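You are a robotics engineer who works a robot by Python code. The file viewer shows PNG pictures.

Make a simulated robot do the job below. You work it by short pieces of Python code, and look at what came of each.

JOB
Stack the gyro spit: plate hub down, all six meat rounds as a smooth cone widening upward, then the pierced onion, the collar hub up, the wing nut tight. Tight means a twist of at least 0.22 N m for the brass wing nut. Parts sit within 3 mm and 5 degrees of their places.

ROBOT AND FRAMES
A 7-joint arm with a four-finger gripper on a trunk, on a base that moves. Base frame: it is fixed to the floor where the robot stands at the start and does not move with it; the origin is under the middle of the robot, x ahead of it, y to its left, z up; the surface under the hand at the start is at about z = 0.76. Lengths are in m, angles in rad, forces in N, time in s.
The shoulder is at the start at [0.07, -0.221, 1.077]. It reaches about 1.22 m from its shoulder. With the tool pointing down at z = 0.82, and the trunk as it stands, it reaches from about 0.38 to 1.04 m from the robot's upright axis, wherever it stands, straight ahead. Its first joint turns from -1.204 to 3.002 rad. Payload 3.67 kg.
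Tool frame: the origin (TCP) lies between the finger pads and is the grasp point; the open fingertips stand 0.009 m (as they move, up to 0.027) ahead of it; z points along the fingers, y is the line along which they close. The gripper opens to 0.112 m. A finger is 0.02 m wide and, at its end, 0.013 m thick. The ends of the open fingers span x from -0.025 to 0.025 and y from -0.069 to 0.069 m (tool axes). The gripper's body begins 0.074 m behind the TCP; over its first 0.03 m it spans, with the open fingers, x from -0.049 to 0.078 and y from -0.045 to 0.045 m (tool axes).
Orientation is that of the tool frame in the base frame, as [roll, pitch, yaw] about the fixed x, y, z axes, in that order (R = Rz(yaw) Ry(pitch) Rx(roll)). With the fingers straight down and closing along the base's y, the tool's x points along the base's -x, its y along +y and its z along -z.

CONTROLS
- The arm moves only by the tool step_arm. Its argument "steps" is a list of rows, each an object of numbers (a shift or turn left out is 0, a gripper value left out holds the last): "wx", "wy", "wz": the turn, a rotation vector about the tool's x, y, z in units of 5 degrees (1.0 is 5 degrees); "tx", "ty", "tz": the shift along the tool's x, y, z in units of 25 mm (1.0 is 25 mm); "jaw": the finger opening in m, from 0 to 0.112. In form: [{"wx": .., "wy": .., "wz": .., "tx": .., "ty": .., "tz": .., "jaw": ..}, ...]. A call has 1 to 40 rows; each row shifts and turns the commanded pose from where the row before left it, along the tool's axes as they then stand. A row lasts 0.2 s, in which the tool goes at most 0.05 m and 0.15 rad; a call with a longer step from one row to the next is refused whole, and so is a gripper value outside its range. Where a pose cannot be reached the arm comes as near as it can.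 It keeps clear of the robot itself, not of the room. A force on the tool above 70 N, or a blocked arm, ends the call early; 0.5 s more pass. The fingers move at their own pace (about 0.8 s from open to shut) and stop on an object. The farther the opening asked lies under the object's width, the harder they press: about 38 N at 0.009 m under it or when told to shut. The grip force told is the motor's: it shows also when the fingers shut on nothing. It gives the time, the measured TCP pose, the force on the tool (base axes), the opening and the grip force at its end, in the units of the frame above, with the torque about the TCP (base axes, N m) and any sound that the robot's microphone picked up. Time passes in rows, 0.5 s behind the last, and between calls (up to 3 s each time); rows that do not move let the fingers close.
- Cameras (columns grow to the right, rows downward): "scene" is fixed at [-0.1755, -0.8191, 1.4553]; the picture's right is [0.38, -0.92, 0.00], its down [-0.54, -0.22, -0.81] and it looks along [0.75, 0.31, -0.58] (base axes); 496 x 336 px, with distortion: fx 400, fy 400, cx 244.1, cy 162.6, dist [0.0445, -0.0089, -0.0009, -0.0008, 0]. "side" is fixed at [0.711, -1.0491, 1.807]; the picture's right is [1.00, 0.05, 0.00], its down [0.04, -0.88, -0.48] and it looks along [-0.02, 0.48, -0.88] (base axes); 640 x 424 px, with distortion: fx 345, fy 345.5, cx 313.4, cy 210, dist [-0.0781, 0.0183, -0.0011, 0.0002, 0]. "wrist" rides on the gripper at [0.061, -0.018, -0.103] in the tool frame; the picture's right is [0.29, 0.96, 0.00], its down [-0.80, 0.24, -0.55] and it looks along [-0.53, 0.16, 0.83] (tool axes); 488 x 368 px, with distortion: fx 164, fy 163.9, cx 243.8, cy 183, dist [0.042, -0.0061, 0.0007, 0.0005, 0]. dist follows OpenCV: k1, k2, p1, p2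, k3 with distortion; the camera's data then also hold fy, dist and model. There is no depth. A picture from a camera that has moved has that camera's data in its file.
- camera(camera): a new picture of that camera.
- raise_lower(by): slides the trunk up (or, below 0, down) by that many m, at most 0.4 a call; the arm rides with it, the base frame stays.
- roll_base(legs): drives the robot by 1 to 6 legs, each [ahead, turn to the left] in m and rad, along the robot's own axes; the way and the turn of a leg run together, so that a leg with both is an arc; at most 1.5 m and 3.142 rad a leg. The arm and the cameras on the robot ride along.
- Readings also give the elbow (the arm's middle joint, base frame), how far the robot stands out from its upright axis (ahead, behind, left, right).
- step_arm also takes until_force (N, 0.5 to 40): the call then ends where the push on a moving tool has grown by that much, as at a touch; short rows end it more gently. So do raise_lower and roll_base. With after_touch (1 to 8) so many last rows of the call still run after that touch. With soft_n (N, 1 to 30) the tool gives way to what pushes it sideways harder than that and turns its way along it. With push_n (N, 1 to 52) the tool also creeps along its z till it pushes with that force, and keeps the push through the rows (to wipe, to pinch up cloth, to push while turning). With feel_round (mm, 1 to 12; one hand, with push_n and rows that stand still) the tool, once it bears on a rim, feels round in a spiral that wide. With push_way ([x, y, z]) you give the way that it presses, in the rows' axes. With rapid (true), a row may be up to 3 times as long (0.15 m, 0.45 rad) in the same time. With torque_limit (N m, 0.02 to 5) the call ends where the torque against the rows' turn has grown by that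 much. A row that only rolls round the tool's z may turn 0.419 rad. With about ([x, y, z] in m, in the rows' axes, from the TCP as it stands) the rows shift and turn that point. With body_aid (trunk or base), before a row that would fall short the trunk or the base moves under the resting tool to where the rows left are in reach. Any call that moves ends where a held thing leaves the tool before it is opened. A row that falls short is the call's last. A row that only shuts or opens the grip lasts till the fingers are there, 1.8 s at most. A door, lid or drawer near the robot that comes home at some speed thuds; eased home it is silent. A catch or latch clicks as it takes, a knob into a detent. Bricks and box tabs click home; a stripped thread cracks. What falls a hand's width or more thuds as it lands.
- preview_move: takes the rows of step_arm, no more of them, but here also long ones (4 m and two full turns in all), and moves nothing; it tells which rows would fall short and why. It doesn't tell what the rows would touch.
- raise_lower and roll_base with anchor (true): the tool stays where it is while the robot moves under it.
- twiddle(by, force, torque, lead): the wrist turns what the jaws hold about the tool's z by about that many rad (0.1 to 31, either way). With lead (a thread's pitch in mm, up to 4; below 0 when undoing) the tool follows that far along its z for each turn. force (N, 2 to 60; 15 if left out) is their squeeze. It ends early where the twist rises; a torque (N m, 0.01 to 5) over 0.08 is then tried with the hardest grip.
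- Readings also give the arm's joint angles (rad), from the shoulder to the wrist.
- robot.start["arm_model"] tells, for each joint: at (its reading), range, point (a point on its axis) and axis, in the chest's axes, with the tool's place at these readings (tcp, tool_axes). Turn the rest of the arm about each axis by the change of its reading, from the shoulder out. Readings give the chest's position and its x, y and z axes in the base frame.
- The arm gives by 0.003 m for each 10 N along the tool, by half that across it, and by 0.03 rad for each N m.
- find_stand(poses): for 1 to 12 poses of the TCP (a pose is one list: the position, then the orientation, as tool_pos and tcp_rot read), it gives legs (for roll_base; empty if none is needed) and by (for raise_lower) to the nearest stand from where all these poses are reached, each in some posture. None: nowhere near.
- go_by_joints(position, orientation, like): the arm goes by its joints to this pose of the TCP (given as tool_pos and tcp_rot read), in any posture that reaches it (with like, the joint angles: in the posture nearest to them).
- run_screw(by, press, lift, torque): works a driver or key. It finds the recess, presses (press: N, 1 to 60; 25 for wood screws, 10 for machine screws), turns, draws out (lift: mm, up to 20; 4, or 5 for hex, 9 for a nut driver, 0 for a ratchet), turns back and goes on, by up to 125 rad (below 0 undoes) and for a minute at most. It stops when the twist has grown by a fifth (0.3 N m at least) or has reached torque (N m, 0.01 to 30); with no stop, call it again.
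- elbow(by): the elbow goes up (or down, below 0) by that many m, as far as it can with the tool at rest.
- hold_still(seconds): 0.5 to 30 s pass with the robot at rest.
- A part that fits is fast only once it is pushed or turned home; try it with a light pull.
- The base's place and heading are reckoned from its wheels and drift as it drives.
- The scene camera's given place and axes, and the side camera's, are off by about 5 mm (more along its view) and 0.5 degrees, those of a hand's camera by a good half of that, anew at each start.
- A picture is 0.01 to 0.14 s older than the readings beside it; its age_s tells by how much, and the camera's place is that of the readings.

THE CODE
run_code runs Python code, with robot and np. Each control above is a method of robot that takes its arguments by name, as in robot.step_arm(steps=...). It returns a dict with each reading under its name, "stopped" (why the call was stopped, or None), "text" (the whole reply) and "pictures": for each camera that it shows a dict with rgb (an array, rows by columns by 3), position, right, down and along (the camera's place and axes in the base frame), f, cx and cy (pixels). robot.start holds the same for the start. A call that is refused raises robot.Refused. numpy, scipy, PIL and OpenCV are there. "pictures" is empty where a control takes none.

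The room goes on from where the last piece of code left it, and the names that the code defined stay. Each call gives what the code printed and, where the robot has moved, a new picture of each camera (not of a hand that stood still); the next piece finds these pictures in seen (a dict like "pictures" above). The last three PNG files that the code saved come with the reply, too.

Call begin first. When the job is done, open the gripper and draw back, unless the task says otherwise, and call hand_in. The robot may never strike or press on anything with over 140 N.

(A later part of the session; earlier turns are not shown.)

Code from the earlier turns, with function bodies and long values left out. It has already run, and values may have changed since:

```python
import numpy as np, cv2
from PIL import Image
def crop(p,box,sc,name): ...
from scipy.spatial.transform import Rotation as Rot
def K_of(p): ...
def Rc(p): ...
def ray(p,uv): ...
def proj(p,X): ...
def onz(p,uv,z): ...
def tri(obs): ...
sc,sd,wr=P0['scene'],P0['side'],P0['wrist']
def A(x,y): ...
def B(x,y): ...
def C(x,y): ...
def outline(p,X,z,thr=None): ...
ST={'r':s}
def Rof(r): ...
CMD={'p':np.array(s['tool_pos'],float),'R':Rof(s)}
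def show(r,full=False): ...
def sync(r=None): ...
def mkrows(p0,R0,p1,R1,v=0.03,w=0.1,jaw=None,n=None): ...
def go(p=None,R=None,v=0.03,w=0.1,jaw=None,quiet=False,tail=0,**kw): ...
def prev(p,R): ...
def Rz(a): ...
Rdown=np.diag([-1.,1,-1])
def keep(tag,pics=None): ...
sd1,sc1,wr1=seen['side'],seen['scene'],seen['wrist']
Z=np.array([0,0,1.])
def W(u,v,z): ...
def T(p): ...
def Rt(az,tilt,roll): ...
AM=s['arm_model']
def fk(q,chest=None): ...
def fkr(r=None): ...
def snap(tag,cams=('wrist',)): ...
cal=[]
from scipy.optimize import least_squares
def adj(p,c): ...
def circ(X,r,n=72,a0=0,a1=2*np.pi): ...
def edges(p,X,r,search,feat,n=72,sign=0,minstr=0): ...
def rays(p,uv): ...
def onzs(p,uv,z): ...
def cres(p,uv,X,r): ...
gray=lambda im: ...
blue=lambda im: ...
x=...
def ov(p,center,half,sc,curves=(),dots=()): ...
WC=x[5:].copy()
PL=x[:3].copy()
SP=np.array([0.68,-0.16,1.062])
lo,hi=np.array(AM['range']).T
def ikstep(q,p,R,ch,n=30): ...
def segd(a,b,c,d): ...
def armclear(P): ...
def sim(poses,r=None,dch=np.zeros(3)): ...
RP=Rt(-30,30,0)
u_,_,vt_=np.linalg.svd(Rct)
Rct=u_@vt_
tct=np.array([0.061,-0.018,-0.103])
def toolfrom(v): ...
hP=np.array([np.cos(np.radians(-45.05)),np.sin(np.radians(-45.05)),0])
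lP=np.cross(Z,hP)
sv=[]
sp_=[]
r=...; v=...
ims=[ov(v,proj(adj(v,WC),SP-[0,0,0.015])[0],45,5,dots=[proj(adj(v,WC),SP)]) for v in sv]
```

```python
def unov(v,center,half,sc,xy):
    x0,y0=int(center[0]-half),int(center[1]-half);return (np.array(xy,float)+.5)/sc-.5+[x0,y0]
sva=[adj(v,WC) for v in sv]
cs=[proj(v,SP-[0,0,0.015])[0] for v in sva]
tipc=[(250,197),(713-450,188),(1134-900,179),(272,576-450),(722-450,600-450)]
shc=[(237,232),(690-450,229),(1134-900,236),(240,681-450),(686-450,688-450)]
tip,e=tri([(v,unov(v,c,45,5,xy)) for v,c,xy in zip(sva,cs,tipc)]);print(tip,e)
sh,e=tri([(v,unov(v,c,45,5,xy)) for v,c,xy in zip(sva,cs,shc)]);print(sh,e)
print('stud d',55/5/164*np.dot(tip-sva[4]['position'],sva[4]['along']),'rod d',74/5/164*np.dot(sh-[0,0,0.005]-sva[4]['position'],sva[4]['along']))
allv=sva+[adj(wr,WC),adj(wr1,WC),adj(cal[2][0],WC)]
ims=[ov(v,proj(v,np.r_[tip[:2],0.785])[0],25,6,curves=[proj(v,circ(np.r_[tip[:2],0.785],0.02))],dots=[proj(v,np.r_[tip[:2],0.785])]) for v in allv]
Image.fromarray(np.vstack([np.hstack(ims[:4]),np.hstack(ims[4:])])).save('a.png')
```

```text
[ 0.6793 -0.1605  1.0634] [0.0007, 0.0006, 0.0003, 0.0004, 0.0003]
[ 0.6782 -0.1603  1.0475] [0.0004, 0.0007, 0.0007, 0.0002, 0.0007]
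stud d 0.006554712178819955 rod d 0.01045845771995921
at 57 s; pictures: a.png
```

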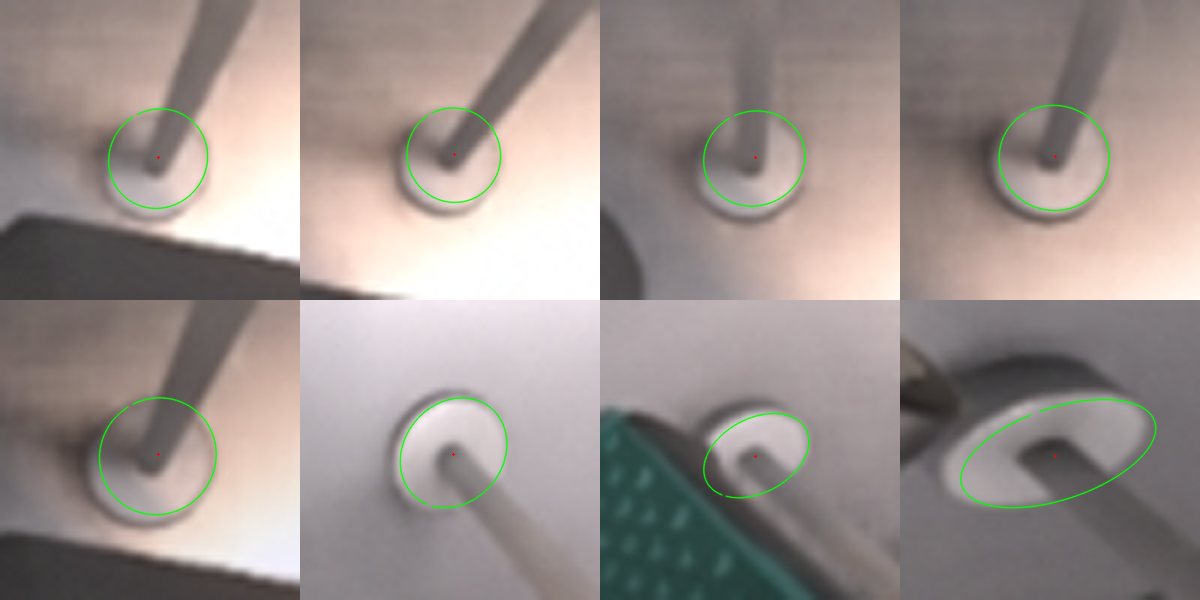

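```python
SP=tip.copy()
go(SP+hP*-0.08+Z*-0.03,RP,quiet=True)
go(SP+hP*-0.08+Z*0.08,RP,quiet=True)
go([0.90,0.03,1.12],RP,quiet=True)
jv={}
for j in [0.112,0.092,0.07,0.05,0.03,0.01]:
    r=go(jaw=j,tail=3,quiet=True);jv[j]=(snap('jaw%g'%j,('wrist','side','scene')),r);print(j,r['width'])
go(jaw=0.112,tail=3,quiet=True)
def camtool(c=None):
    p=dict(wr);p['position']=tct.copy();p['right'],p['down'],p['along']=Rct;return adj(p,WC if c is None else c)
ims=[cv2.resize(jv[j][0]['wrist']['rgb'][90:270,90:400],None,fx=2.4,fy=2.4,interpolation=cv2.INTER_CUBIC) for j in jv]
Image.fromarray(np.vstack([np.hstack(ims[0:2]),np.hstack(ims[2:4]),np.hstack(ims[4:])])).save('a.png');print(ims[0].shape)
```

```text
0.112 0.1122
0.092 0.0918
0.07 0.0698
0.05 0.0499
0.03 0.0301
0.01 0.0096
(432, 744, 3)
at 71 s; pictures: scene, wrist, side, a.png
```

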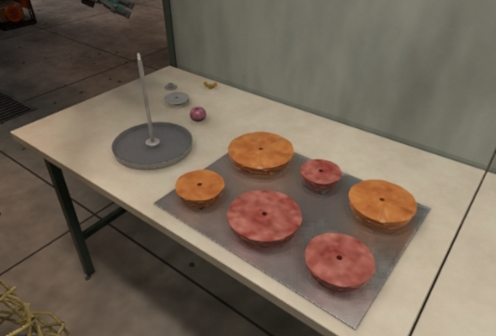

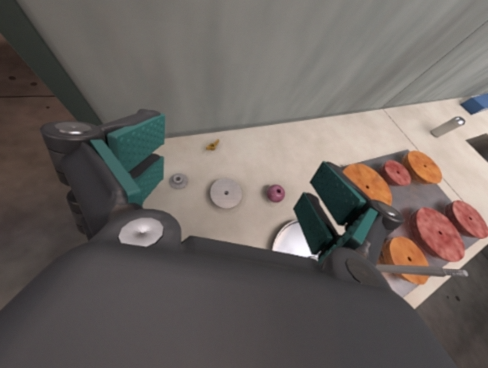

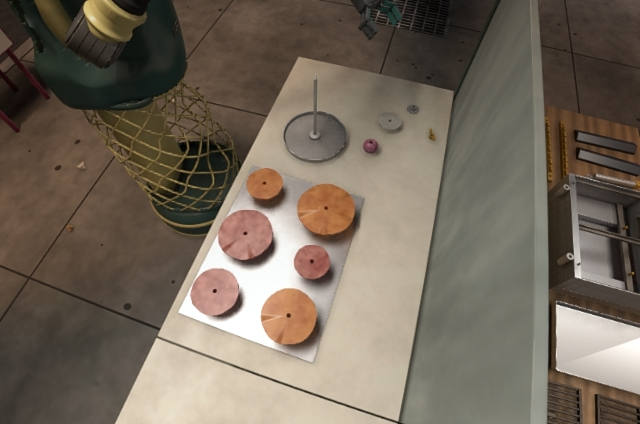

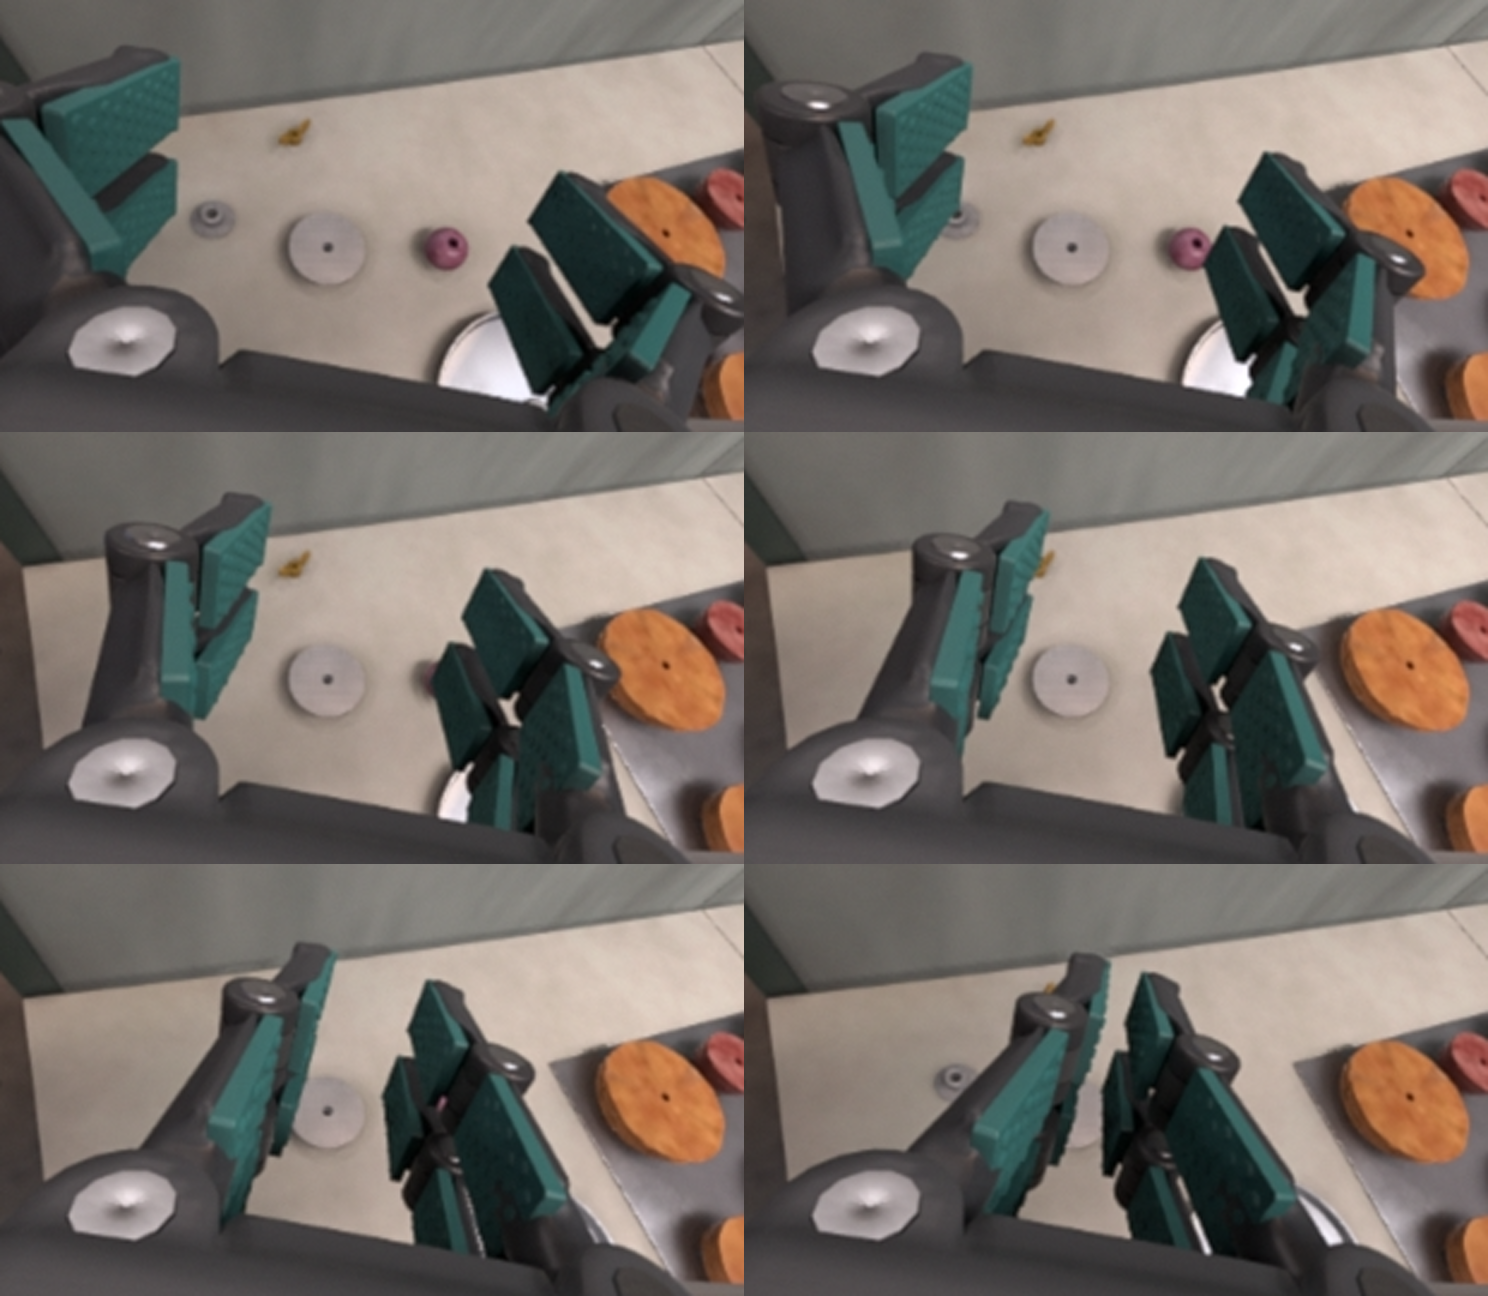

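```python
ct=camtool()
def px(x,y): return ((x%744+.5)/2.4-.5+90,(y%432+.5)/2.4-.5+90)
cor={0.112:[(558,173),(528,218),(511,247),(488,284),(650,283),(606,323)],0.092:[(1266,153),(1238,197),(1224,227),(1204,263),(1331,250),(1293,290)],0.07:[(487,570),(462,612),(451,644),(433,680),(536,654),(505,695)],
0.05:[(1200,559),(1178,601),(1168,633),(1150,670),(1236,638),(1208,680)],0.03:[(428,982),(408,1025),(399,1057),(383,1095),(455,1054),(430,1095)],0.01:[(1142,973),(1126,1018),(1117,1052),(1103,1090),(1158,1046),(1140,1085)]}
for j,c in cor.items():
    print(j)
    o=[];o2=[]
    for q,xx in zip(c,[.025,.005,-.005,-.025,.025,.005]):
        a,dd=ray(ct,px(*q));o.append(a+dd*(j/2-a[1])/dd[1]);o2.append(a+dd*(xx-a[0])/dd[0])
    print(np.hstack([o,o2])*1000)
```

```text
0.112
[[ 25.4119  56.       7.6649  25.      56.7842   8.8787]
 [  7.8974  56.       8.3238   5.      59.7377  14.1441]
 [ -4.1677  56.       7.6821  -5.      56.8786   9.0422]
 [-22.0437  56.       7.5486 -25.      58.4586  11.3499]
 [ 24.7653  56.     -40.1232  25.      55.5608 -40.5034]
 [ 11.086   56.     -39.0541   5.      64.3407 -31.7051]]
0.092
[[ 26.1322  46.      14.5276  25.      47.8849  18.1459]
 [  8.2129  46.      16.657    5.      49.574   23.6445]
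 [ -3.6636  46.      14.9927  -5.      47.2186  17.3415]
 [-21.1272  46.      15.0771 -25.      48.7916  20.4614]
 [ 24.3294  46.     -32.4661  25.      44.9367 -33.6755]
 [ 10.1347  46.     -30.6781   5.      51.9225 -23.7654]]
0.07
[[ 26.4039  35.      18.5578  25.      36.9237  23.2363]
 [  8.8304  35.      22.0887   5.      38.521   30.9051]
 [ -2.4949  35.      18.2867  -5.      36.8998  22.8965]
 [-19.7755  35.      18.653  -25.      38.127   26.264 ]
 [ 25.4299  35.     -27.8104  25.      35.5735 -26.9575]
 [ 11.7609  35.     -26.2827   5.      41.5757 -16.2984]]
0.05
[[ 26.2061  25.      21.279   25.      26.3087  25.3675]
 [  8.7423  25.      25.1658   5.      27.7346  33.9807]
 [ -2.3822  25.      21.0298  -5.      26.5835  25.9666]
 [-21.3511  25.      23.2876 -25.      26.7062  28.7055]
 [ 25.4199  25.     -25.6273  25.      25.4459 -24.7696]
 [ 11.3358  25.     -23.4913   5.      29.8657 -13.8653]]
0.03
[[ 26.8728  15.      19.8404  25.      16.5406  26.2324]
 [  9.3819  15.      24.4127   5.      17.4114  34.7965]
 [ -1.1104  15.      19.7301  -5.      16.7859  27.1327]
 [-19.6392  15.      21.6893 -25.      16.9042  29.7108]
 [ 27.4668  15.     -26.881   25.      17.0639 -21.6342]
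 [ 13.9234  15.     -23.7433   5.      20.3724  -9.5062]]
0.01
[[ 27.1095   5.      19.1931  25.       6.1462  26.4026]
 [ 10.8749   5.      20.7608   5.       7.1828  34.6697]
 [  0.3617   5.      15.6932  -5.       6.6536  25.7905]
 [-17.4713   5.      17.9127 -25.       6.8023  29.1278]
 [ 28.4631   5.     -30.327   25.       6.9571 -23.0973]
 [ 17.3642   5.     -28.5964   5.      10.2585  -8.6941]]
at 71 s; pictures: none, as the robot has not moved
```

```python
def tipz(w): return np.interp(w,[0,0.01,0.03,0.05,0.07,0.092,0.112],[.026,.0263,.027,.026,.023,.0175,.009])
def settle(r=None,k=0.3):
    r=r or ST['r'];CMD['p']=CMD['p']+k*(np.array(r['tool_pos'])-CMD['p'])
CMD['p']=CMD['p']-np.array([0.0008,0.0006,0.0004])
gp=np.array([PL[0],PL[1],0.778])-RP@np.array([-0.015,0,0.008]);print(gp)
go(gp+[0,0.03,0.15],RP,quiet=True);print(armclear(fkr()[0]),fkr()[0][3])
go(gp+[0,0,0.05],RP,tail=2,v=0.02);print(armclear(fkr()[0]),fkr()[0][3])
v=adj(snap('pl')['wrist'],WC)
def fitcirc(vs,X,r,feat,sign,se=(4,2),fixz=True,minstr=1,n=72):
    y=np.r_[X,r]
    for s_ in se:
        E=[edges(v,y[:3],y[3],s_,feat,n=n,sign=sign,minstr=minstr) for v in vs]
        def f(t):
            Xx=np.r_[t[:2],X[2] if fixz else t[2]]
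            return np.concatenate([cres(v,e,Xx,t[3]) for v,e in zip(vs,E) if len(e)]+[[(t[2]-X[2])*(1000 if fixz else 10)]])
        so=least_squares(f,y,loss='cauchy',f_scale=0.4,x_scale=1e-3);y=so.x
    return y,E
y,E=fitcirc([v],PL,0.046,blue,-1);print(y)
Image.fromarray(ov(v,(244,160),150,3,[proj(v,circ(y[:3],y[3]))],E)).save('a.png')
```

```text
[ 0.9753 -0.0714  0.795 ]
0.23057294036774323 [ 0.5503 -0.0976  1.3882]
t 74.9 pos [0.974, -0.0707, 0.8464] rot [3.137, -1.046, -0.786] F [-0.2, -0.2, -0.2] T [-0.01, 0.0, -0.01] w 0.112 gf 0.0 stop None
   | mean force: [0.42, -0.1, -0.09]
   | joints allow a turn about the tool's z of: [3.84, -2.269]
   err mm [-1.3  0.7  1.4] deg [-0.04  0.14 -0.21]
0.17138274594931596 [ 0.5694 -0.1038  1.3189]
[ 0.9754 -0.0701  0.7802  0.0462]
at 75 s; pictures: scene, wrist, side, a.png
```

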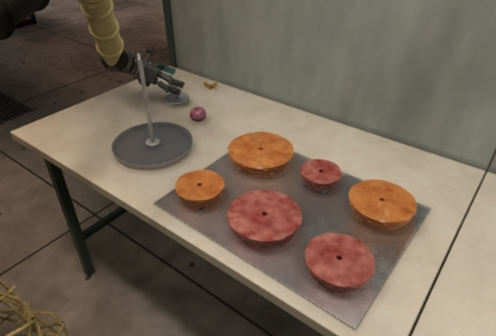

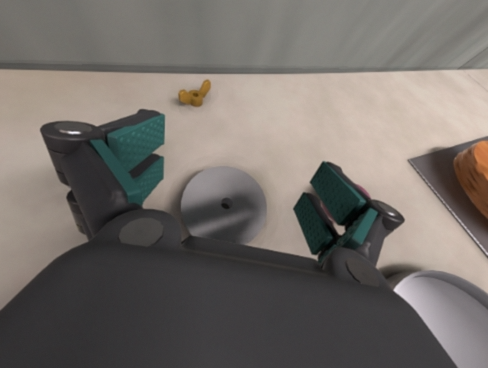

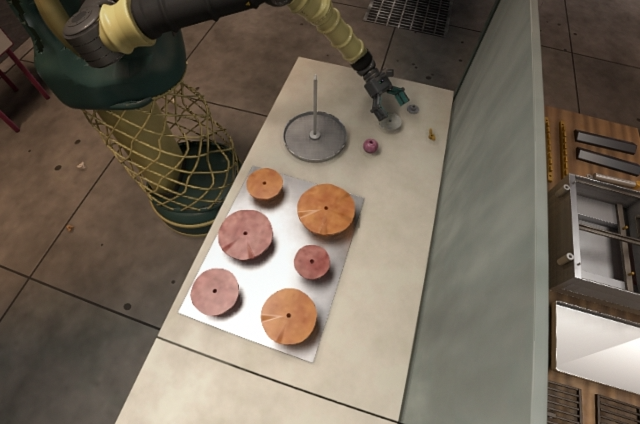

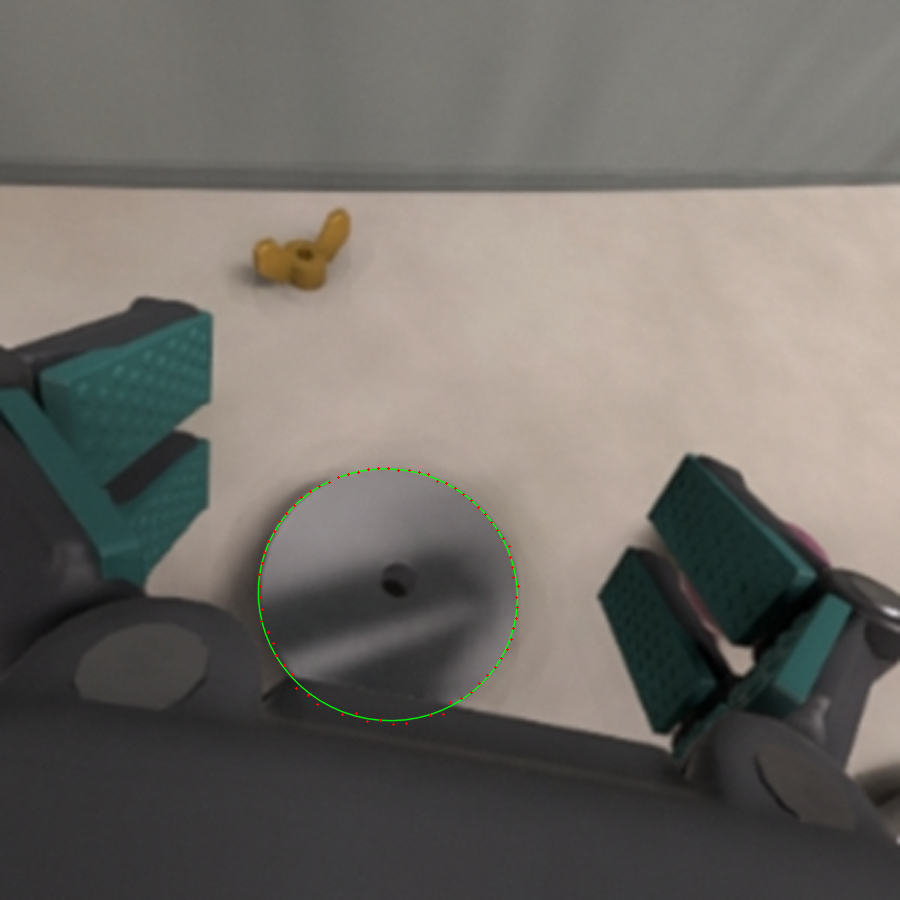

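```python
go(gp+[0,0,0.015],RP,v=0.01,jaw=0.106,quiet=True);print(armclear(fkr()[0]))
r=go(gp+[0,0,-0.012],RP,v=0.002,until_force=3)
print(toolfrom(snap('t')['wrist'])[0],armclear(fkr()[0]))
```

```text
0.15690557513424003
t 79.4 pos [0.9749, -0.07, 0.787] rot [-3.142, -1.044, -0.784] F [-1.3, -0.4, 1.7] T [0.05, 0.0, 0.05] w 0.106 gf 0.0 stop stopped in row 14: the force on the tool changed by as much as was asked; the commanded pose now lies on the row's line, as far along as the tool got
   | joints allow a turn about the tool's z of: [3.84, -2.269]
   | stopped in row 14: the force on the tool changed by as much as was asked; the commanded pose now lies on the row's line, as far along as the tool got
   err mm [-0.4  1.4  4. ] deg [0.12 0.14 0.11]
[ 0.9752 -0.0685  0.7869] 0.14957970128534456
at 79 s; pictures: scene, wrist, side
```

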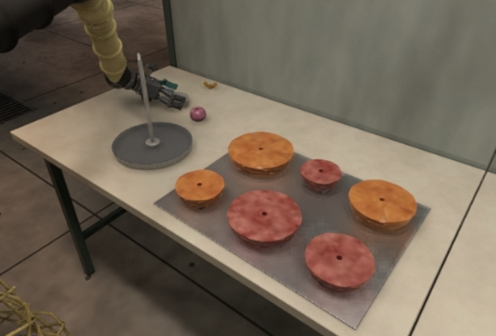

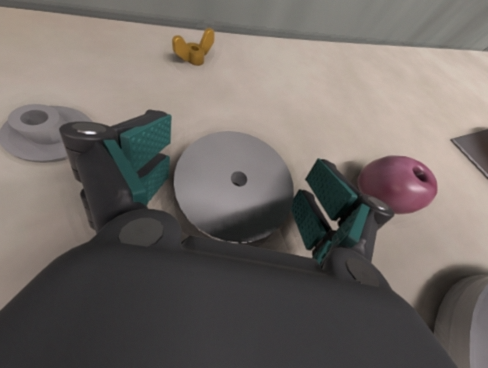

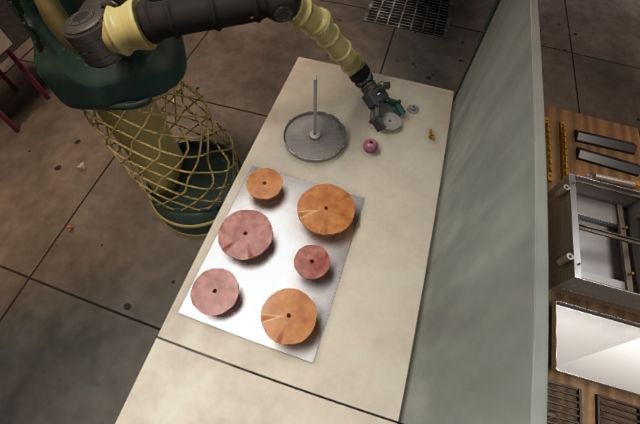

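```python
go([0.9753,-0.0708,0.794],RP,v=0.003,tail=1)
def intool(v,X):
    p,R=toolfrom(v);return R.T@(np.array(X)-p)
v0=snap('t')['wrist'];y,E=fitcirc([adj(v0,WC)],PL,0.046,blue,-1);print(y,intool(v0,y[:3])*1000)
go(jaw=0.097,tail=1,quiet=True)
go(jaw=0.084,tail=4)
v0=snap('t')['wrist'];y,E=fitcirc([adj(v0,WC)],PL,0.046,blue,-1);print(y,intool(v0,y[:3])*1000)
Pt=intool(v0,y[:3])
go(CMD['p']+[0,0,0.03],v=0.006,tail=3)
v1=snap('t')['wrist']
Image.fromarray(np.hstack([ov(v,(240,180),90,4) for v in (v0,v1)])).save('a.png')
```

```text
t 80.3 pos [0.9759, -0.072, 0.7949] rot [3.14, -1.044, -0.784] F [0.5, -0.3, -0.1] T [-0.02, -0.02, 0.03] w 0.106 gf 0.0 stop None
   | joints allow a turn about the tool's z of: [3.84, -2.269]
   err mm [ 0.6 -1.2  0.9] deg [0.1  0.16 0.05]
[ 0.9766 -0.072   0.7802  0.0462] [-12.1045   0.3348   8.0595]
t 82.5 pos [0.9753, -0.0718, 0.7948] rot [3.131, -1.053, -0.777] F [0.2, 0.7, 0.1] T [0.03, -0.04, -0.04] w 0.0902 gf 24.2 stop None
   | mean force: [0.3, 0.31, 0.88]
   | joints allow a turn about the tool's z of: [3.84, -2.269]
   err mm [ 0.  -1.   0.8] deg [-0.45 -0.02  0.  ]
[ 0.9757 -0.0722  0.7802  0.0461] [-11.779    0.3356   8.0747]
t 84.2 pos [0.975, -0.071, 0.8235] rot [3.131, -1.053, -0.777] F [0.3, -0.5, -2.6] T [0.01, 0.0, -0.03] w 0.0902 gf 24.0 stop None
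   | mean force: [-0.05, -0.04, -2.86]
   | joints allow a turn about the tool's z of: [3.84, -2.269]
   err mm [-0.3 -0.2 -0.5] deg [-0.45 -0.02  0.  ]
at 84 s; pictures: scene, wrist, side, a.png
```

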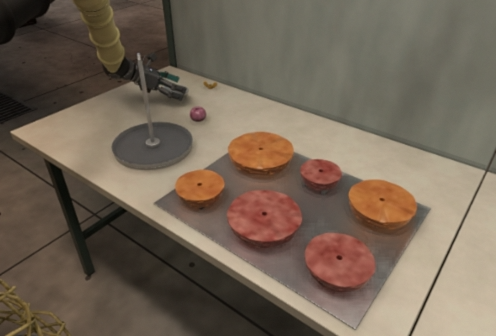

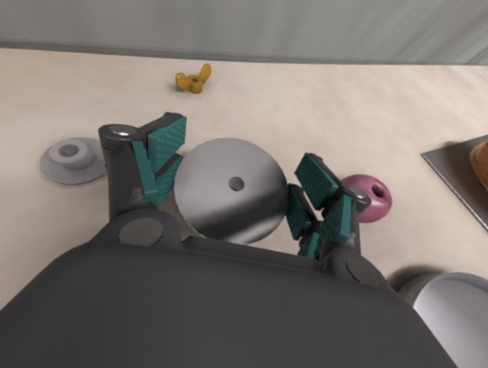

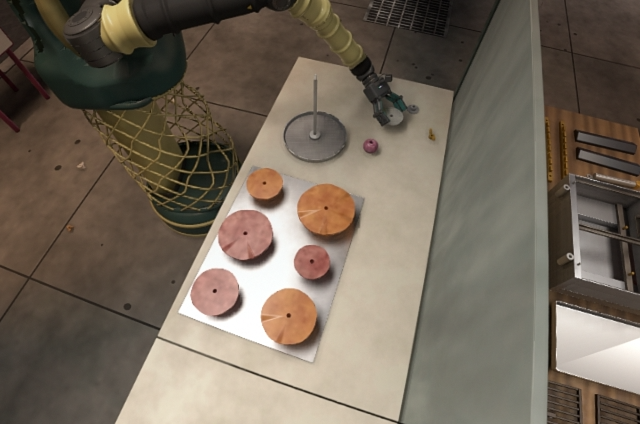

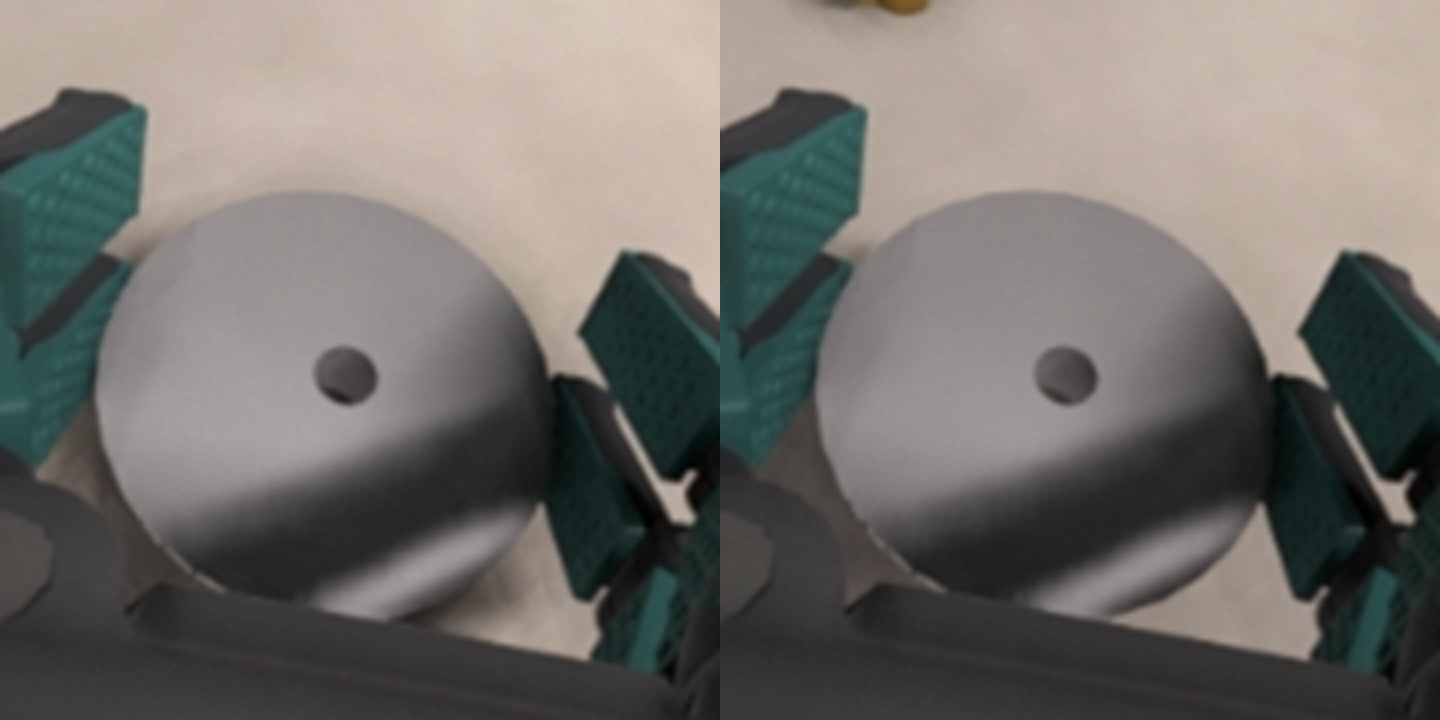

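```python
go(CMD['p']*[1,1,0]+[0,0.02,1.16],v=0.025,quiet=True);print(armclear(fkr()[0]))
def tcp_for(Xw,Pt,R): return np.array(Xw)-R@Pt
pa=tcp_for(SP+[0,0,0.02+0.05],Pt,RP)
go(pa*[1,1,0]+[0,0,1.16],v=0.025,quiet=True)
go(pa-[0,0,0.035],v=0.008,tail=3)
d=snap('pl_above',('wrist','scene','side'))
print(toolfrom(d['wrist'])[0]-CMD['p'])
Image.fromarray(np.hstack([ov(d['wrist'],(240,180),80,3),ov(d['scene'],(138,48),30,8),ov(d['side'],(315,70),30,8)])).save('a.png')
```

```text
0.3465565723478305
t 93.1 pos [0.6783, -0.1593, 1.1149] rot [3.141, -1.048, -0.789] F [0.0, -0.4, -3.5] T [-0.01, 0.01, -0.02] w 0.0902 gf 23.3 stop None
   | mean force: [0.03, 0.06, -3.8]
   | joints allow a turn about the tool's z of: [3.84, -2.443]
   err mm [-0.5  0.2  2.2] deg [-0.04 -0.02 -0.19]
[0.0006 0.0002 0.0013]
at 93 s; pictures: scene, wrist, side, a.png
```

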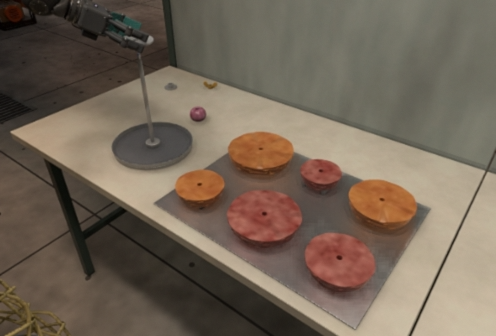

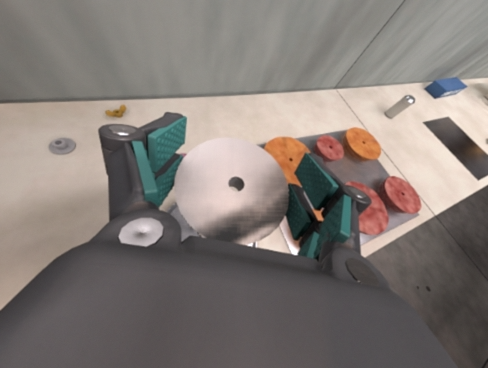

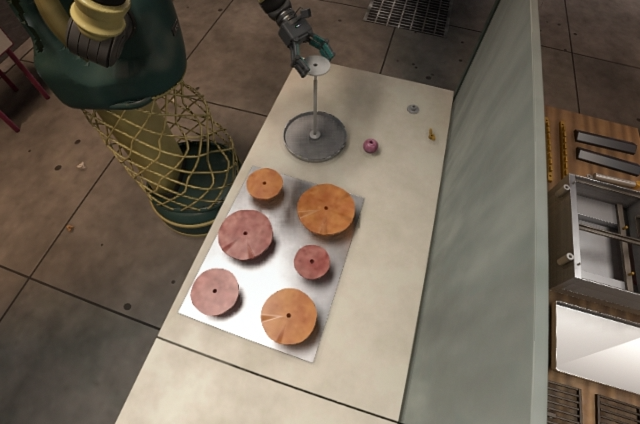

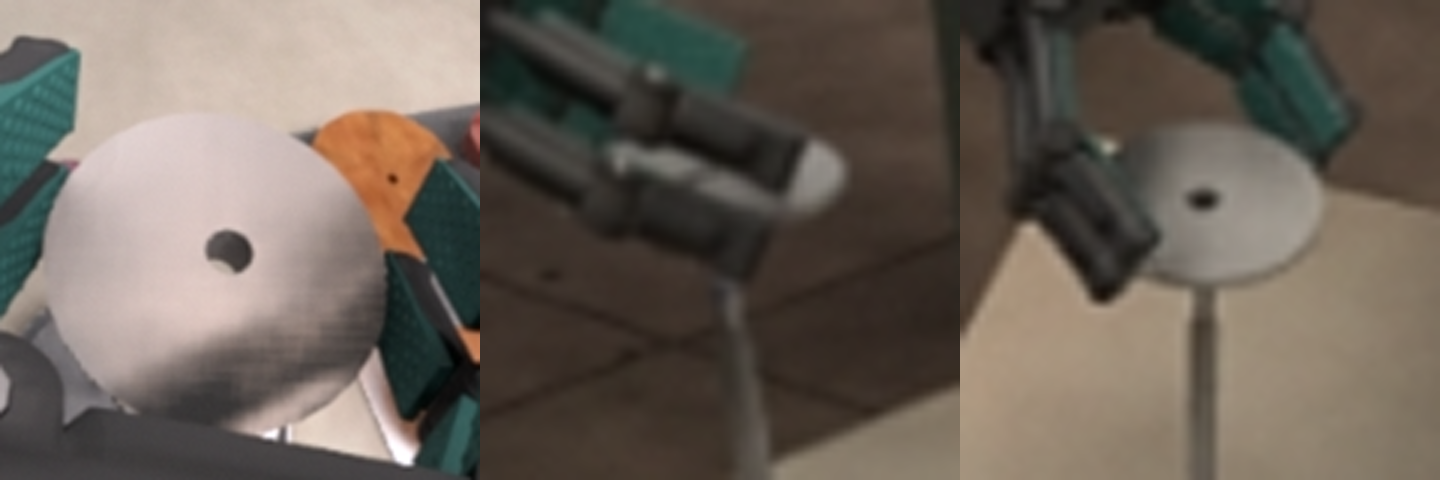

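```python
r=go(tcp_for(SP-[0,0,0.004],Pt,RP),v=0.002,until_force=3)
d=snap('pl_in',('wrist','scene','side'))
Image.fromarray(np.hstack([ov(d['wrist'],(240,180),40,6),ov(d['scene'],(138,48),30,8),ov(d['side'],(315,70),30,8)])).save('a.png')
```

```text
t 97.8 pos [0.6789, -0.1588, 1.0762] rot [-3.141, -1.05, -0.79] F [2.7, -0.3, -3.3] T [0.01, -0.06, 0.0] w 0.0902 gf 23.3 stop stopped in row 20: the force on the tool changed by as much as was asked; the commanded pose now lies on the row's line, as far along as the tool got
   | joints allow a turn about the tool's z of: [3.84, -1.571]
   | stopped in row 20: the force on the tool changed by as much as was asked; the commanded pose now lies on the row's line, as far along as the tool got
   err mm [0.1 0.7 2.5] deg [-0.1  -0.13 -0.18]
at 98 s; pictures: scene, wrist, side, a.png
```

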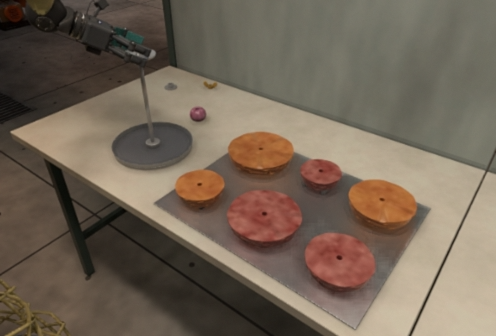

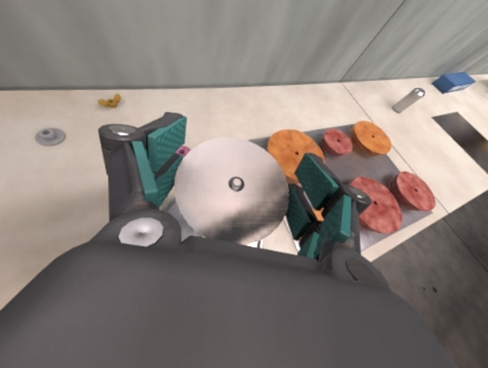

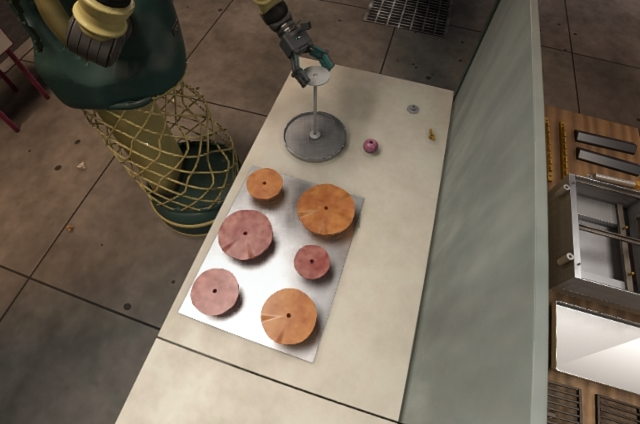

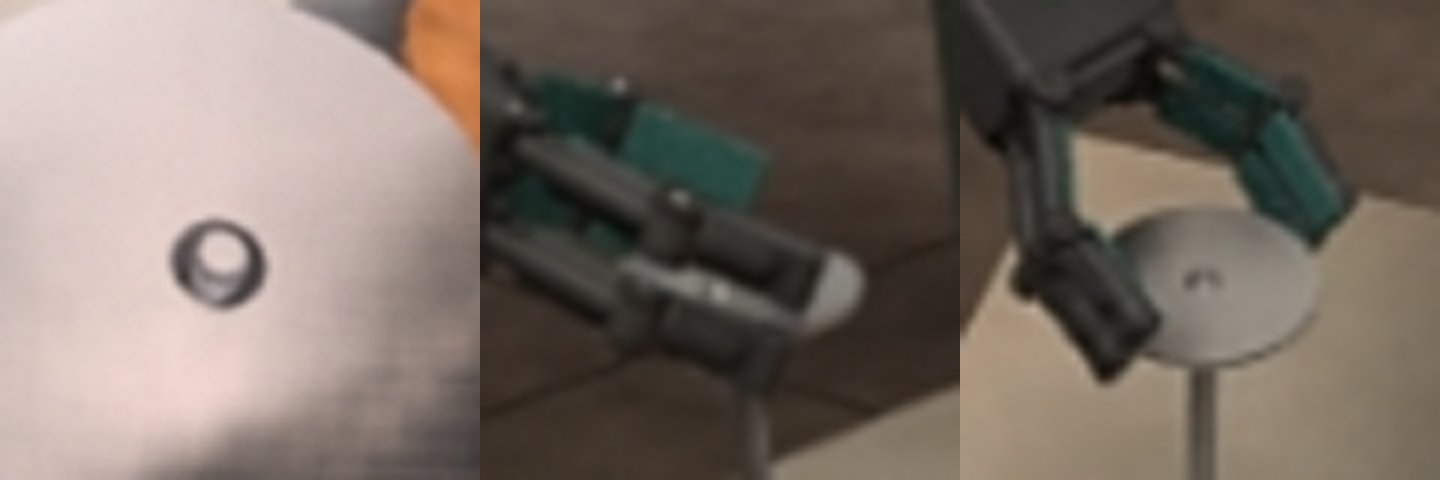

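```python
def meanF(sec=0.6):
    r=robot.hold_still(seconds=sec);ST['r']=r;return np.array(r['mean force'],float),r
F,r=meanF();print(F,r.keys())
def slide(ztarget,F0,step=0.02,uf=8,v=0.004,gain=0.0002,maxit=30,up=4.0):
    for i in range(maxit):
        if CMD['p'][2]<=ztarget+1e-4: return 'there'
        p=CMD['p'].copy();p[2]=max(ztarget,p[2]-step);pxy=p[:2].copy()
        r=go(p,v=v,until_force=uf,quiet=True);st=r['stopped']
        if st: CMD['p'][:2]=pxy;CMD['R']=Rk.copy()
        F,r=meanF(0.5);dF=F-F0
        print('z %.4f'%r['tool_pos'][2],'xy',r['tool_pos'][:2],'dF',dF.round(1),'T',r['torque'],'w',r['width'],'STOP' if st else '')
        lat=np.r_[dF[:2],0]
        if np.linalg.norm(lat)>1.2: go(CMD['p']+np.clip(lat*gain,-0.001,0.001),quiet=True)
        if dF[2]>up or st: return 'force'
Rk=RP;CMD['R']=RP.copy()
F0=np.array([0,0,-3.5])
print(slide(0.98,F0))
```

```text
[ 2.28 -0.15 -3.75] dict_keys(['stopped', 'text', 'time_s', 'tool_pos', 'tcp_rot', 'force', 'mean force', 'torque', 'width', 'grasp_force', 'joint angles', 'elbow', 'trunk travel left (down, up)', 'robot x, y, heading', 'stands out', 'chest position', 'chest axes', 'pictures'])
z 1.0574 xy [0.6779, -0.1585] dF [ 2.8 -0.9  0.9] T [-0.02, 0.0, 0.03] w 0.0902 
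z 1.0364 xy [0.6778, -0.1581] dF [ 2.1 -1.1 -0.2] T [-0.03, 0.0, -0.03] w 0.0902 
z 1.0152 xy [0.6783, -0.1599] dF [ 0.5 -0.4  0.2] T [0.01, -0.02, -0.01] w 0.0902 
z 0.9963 xy [0.6785, -0.16] dF [-0.7 -1.1 -0.4] T [-0.04, -0.01, -0.01] w 0.0902 
z 0.9796 xy [0.6797, -0.1586] dF [ 0.  -0.4  0.3] T [0.01, 0.0, 0.01] w 0.0902 
there
at 110 s; pictures: scene, wrist, side
```

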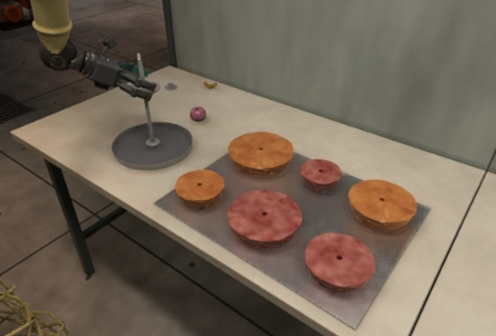

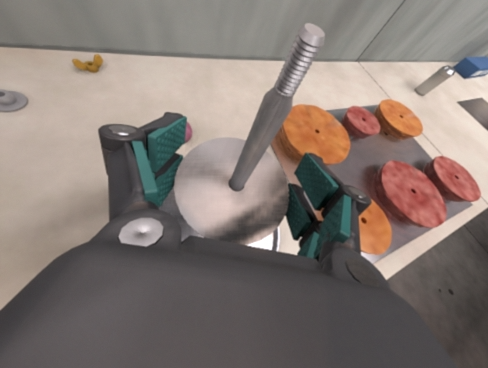

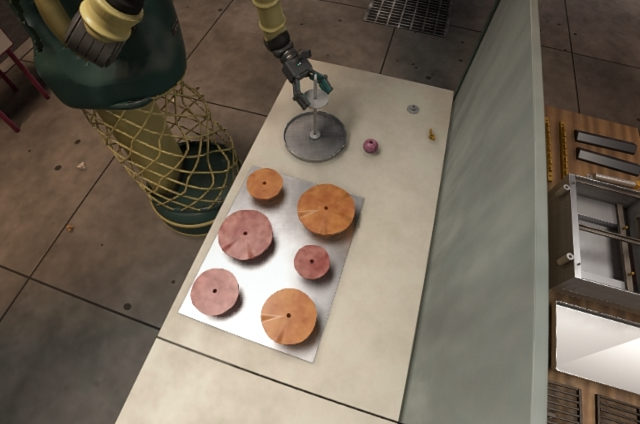

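```python
thr=snap('thread')['wrist']
print(slide(0.96,F0));thr2=snap('thread2')['wrist']
print(slide(0.83,F0,step=0.033,v=0.005))
print(slide(0.805,F0,step=0.03,v=0.0015,uf=4,up=2.0))
Image.fromarray(ov(thr,(295,62),50,8)).save('a.png')
```

```text
z 0.9603 xy [0.6789, -0.1601] dF [ 2.2 -0.7  0.4] T [0.0, -0.04, 0.02] w 0.0902 
there
z 0.9260 xy [0.6792, -0.1595] dF [ 0.2 -0.1  0.1] T [0.03, 0.0, 0.01] w 0.0902 
z 0.8934 xy [0.6791, -0.1605] dF [-0.3 -0.3  0.6] T [0.02, -0.02, 0.06] w 0.0902 
z 0.8596 xy [0.6795, -0.1602] dF [-0.8 -0.1  0.5] T [0.01, -0.03, 0.0] w 0.0902 
z 0.8284 xy [0.6801, -0.1601] dF [-1.4  0.6 -0.1] T [0.0, 0.03, -0.02] w 0.0902 
there
t 124.0 pos [0.6796, -0.1588, 0.8204] rot [3.142, -1.047, -0.787] F [-0.2, 0.0, -2.9] T [-0.02, 0.01, -0.04] w 0.0902 gf 23.6 stop stopped in row 8: the force on the tool changed by as much as was asked; the commanded pose now lies on the row's line, as far along as the tool got
   | joints allow a turn about the tool's z of: [3.84, -2.967]
   | stopped in row 8: the force on the tool changed by as much as was asked; the commanded pose now lies on the row's line, as far along as the tool got
   err mm [-0.3  0.6 15.4] deg [ 0.02 -0.   -0.02]
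z 0.8204 xy [0.6797, -0.1589] dF [-0.2 -0.2  0.7] T [-0.04, 0.0, -0.02] w 0.0902 STOP
force
at 125 s; pictures: scene, wrist, side, a.png
```

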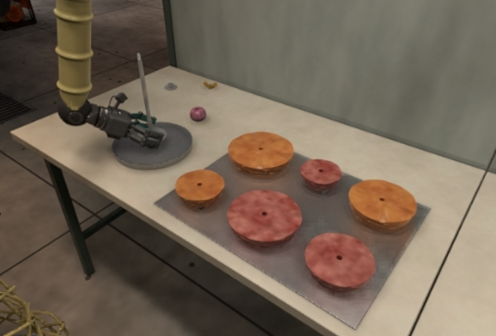

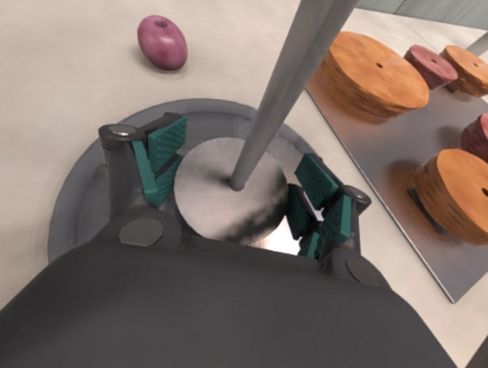

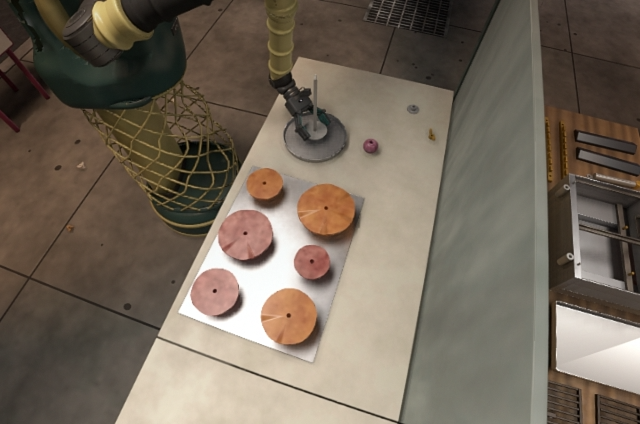

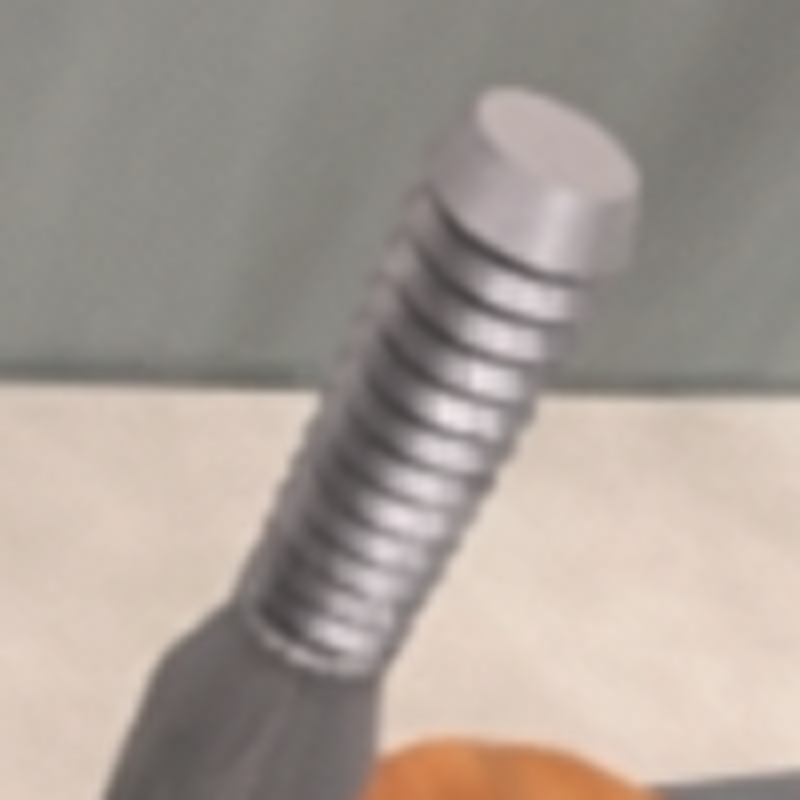

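```python
for i in range(8):
    r=go(CMD['p']-[0,0,0.0012],v=0.0012,quiet=True,tail=3);F=np.array(r['mean force'])
    print(r['tool_pos'],F,r['torque'])
    if F[2]>1.5:break
```

```text
[0.6797, -0.1585, 0.8204] [-0.05  0.23  0.68] [-0.05, 0.06, -0.01]
[0.6797, -0.1585, 0.8203] [-0.33 -0.07  4.63] [-0.06, 0.1, -0.02]
at 126 s; pictures: scene, wrist, side
```

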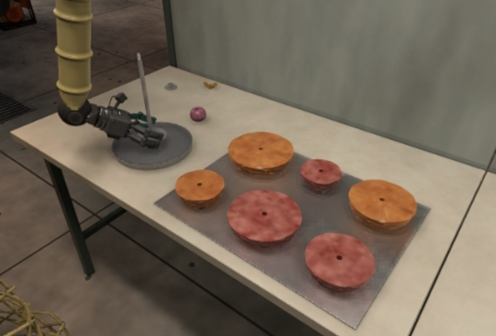

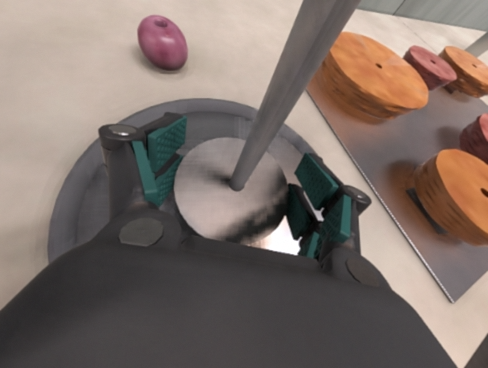

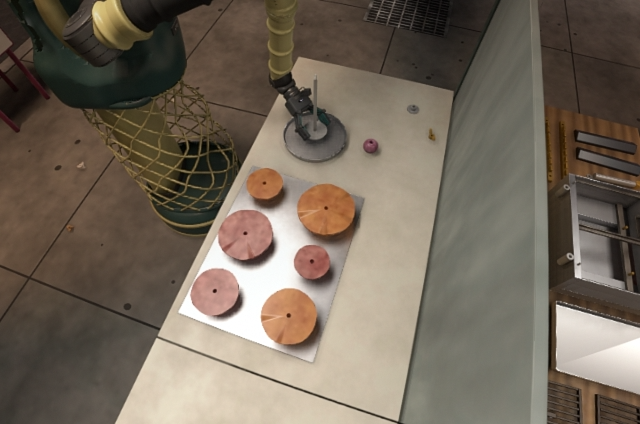

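```python
go(CMD['p']+[0,0,0.0013],quiet=True)
go(jaw=0.112,tail=3)
go(CMD['p']+[0,0,0.05],v=0.015,quiet=True)
go(CMD['p']-hP*0.07+[0,0,0.02],v=0.02,tail=1)
d=snap('pl_done')
crop(d['wrist'],(0,0,488,368),2.5,'a.png')
```

```text
t 127.9 pos [0.6808, -0.1597, 0.819] rot [3.138, -1.047, -0.783] F [-0.4, 0.8, 0.2] T [0.0, -0.02, 0.01] w 0.1119 gf 0.1 stop None
   | mean force: [-0.22, 0.19, 0.25]
   | joints allow a turn about the tool's z of: [3.84, -2.967]
   err mm [ 0.9 -0.3 -0.3] deg [-0.06  0.08  0.01]
t 130.6 pos [0.6304, -0.1113, 0.8905] rot [3.139, -1.046, -0.787] F [0.8, 0.1, -0.9] T [-0.03, 0.0, 0.0] w 0.1119 gf 0.0 stop None
   | joints allow a turn about the tool's z of: [3.491, -1.222]
   err mm [-0.  -1.4  1.2] deg [-0.    0.1  -0.17]
at 131 s; pictures: scene, wrist, side, a.png
```

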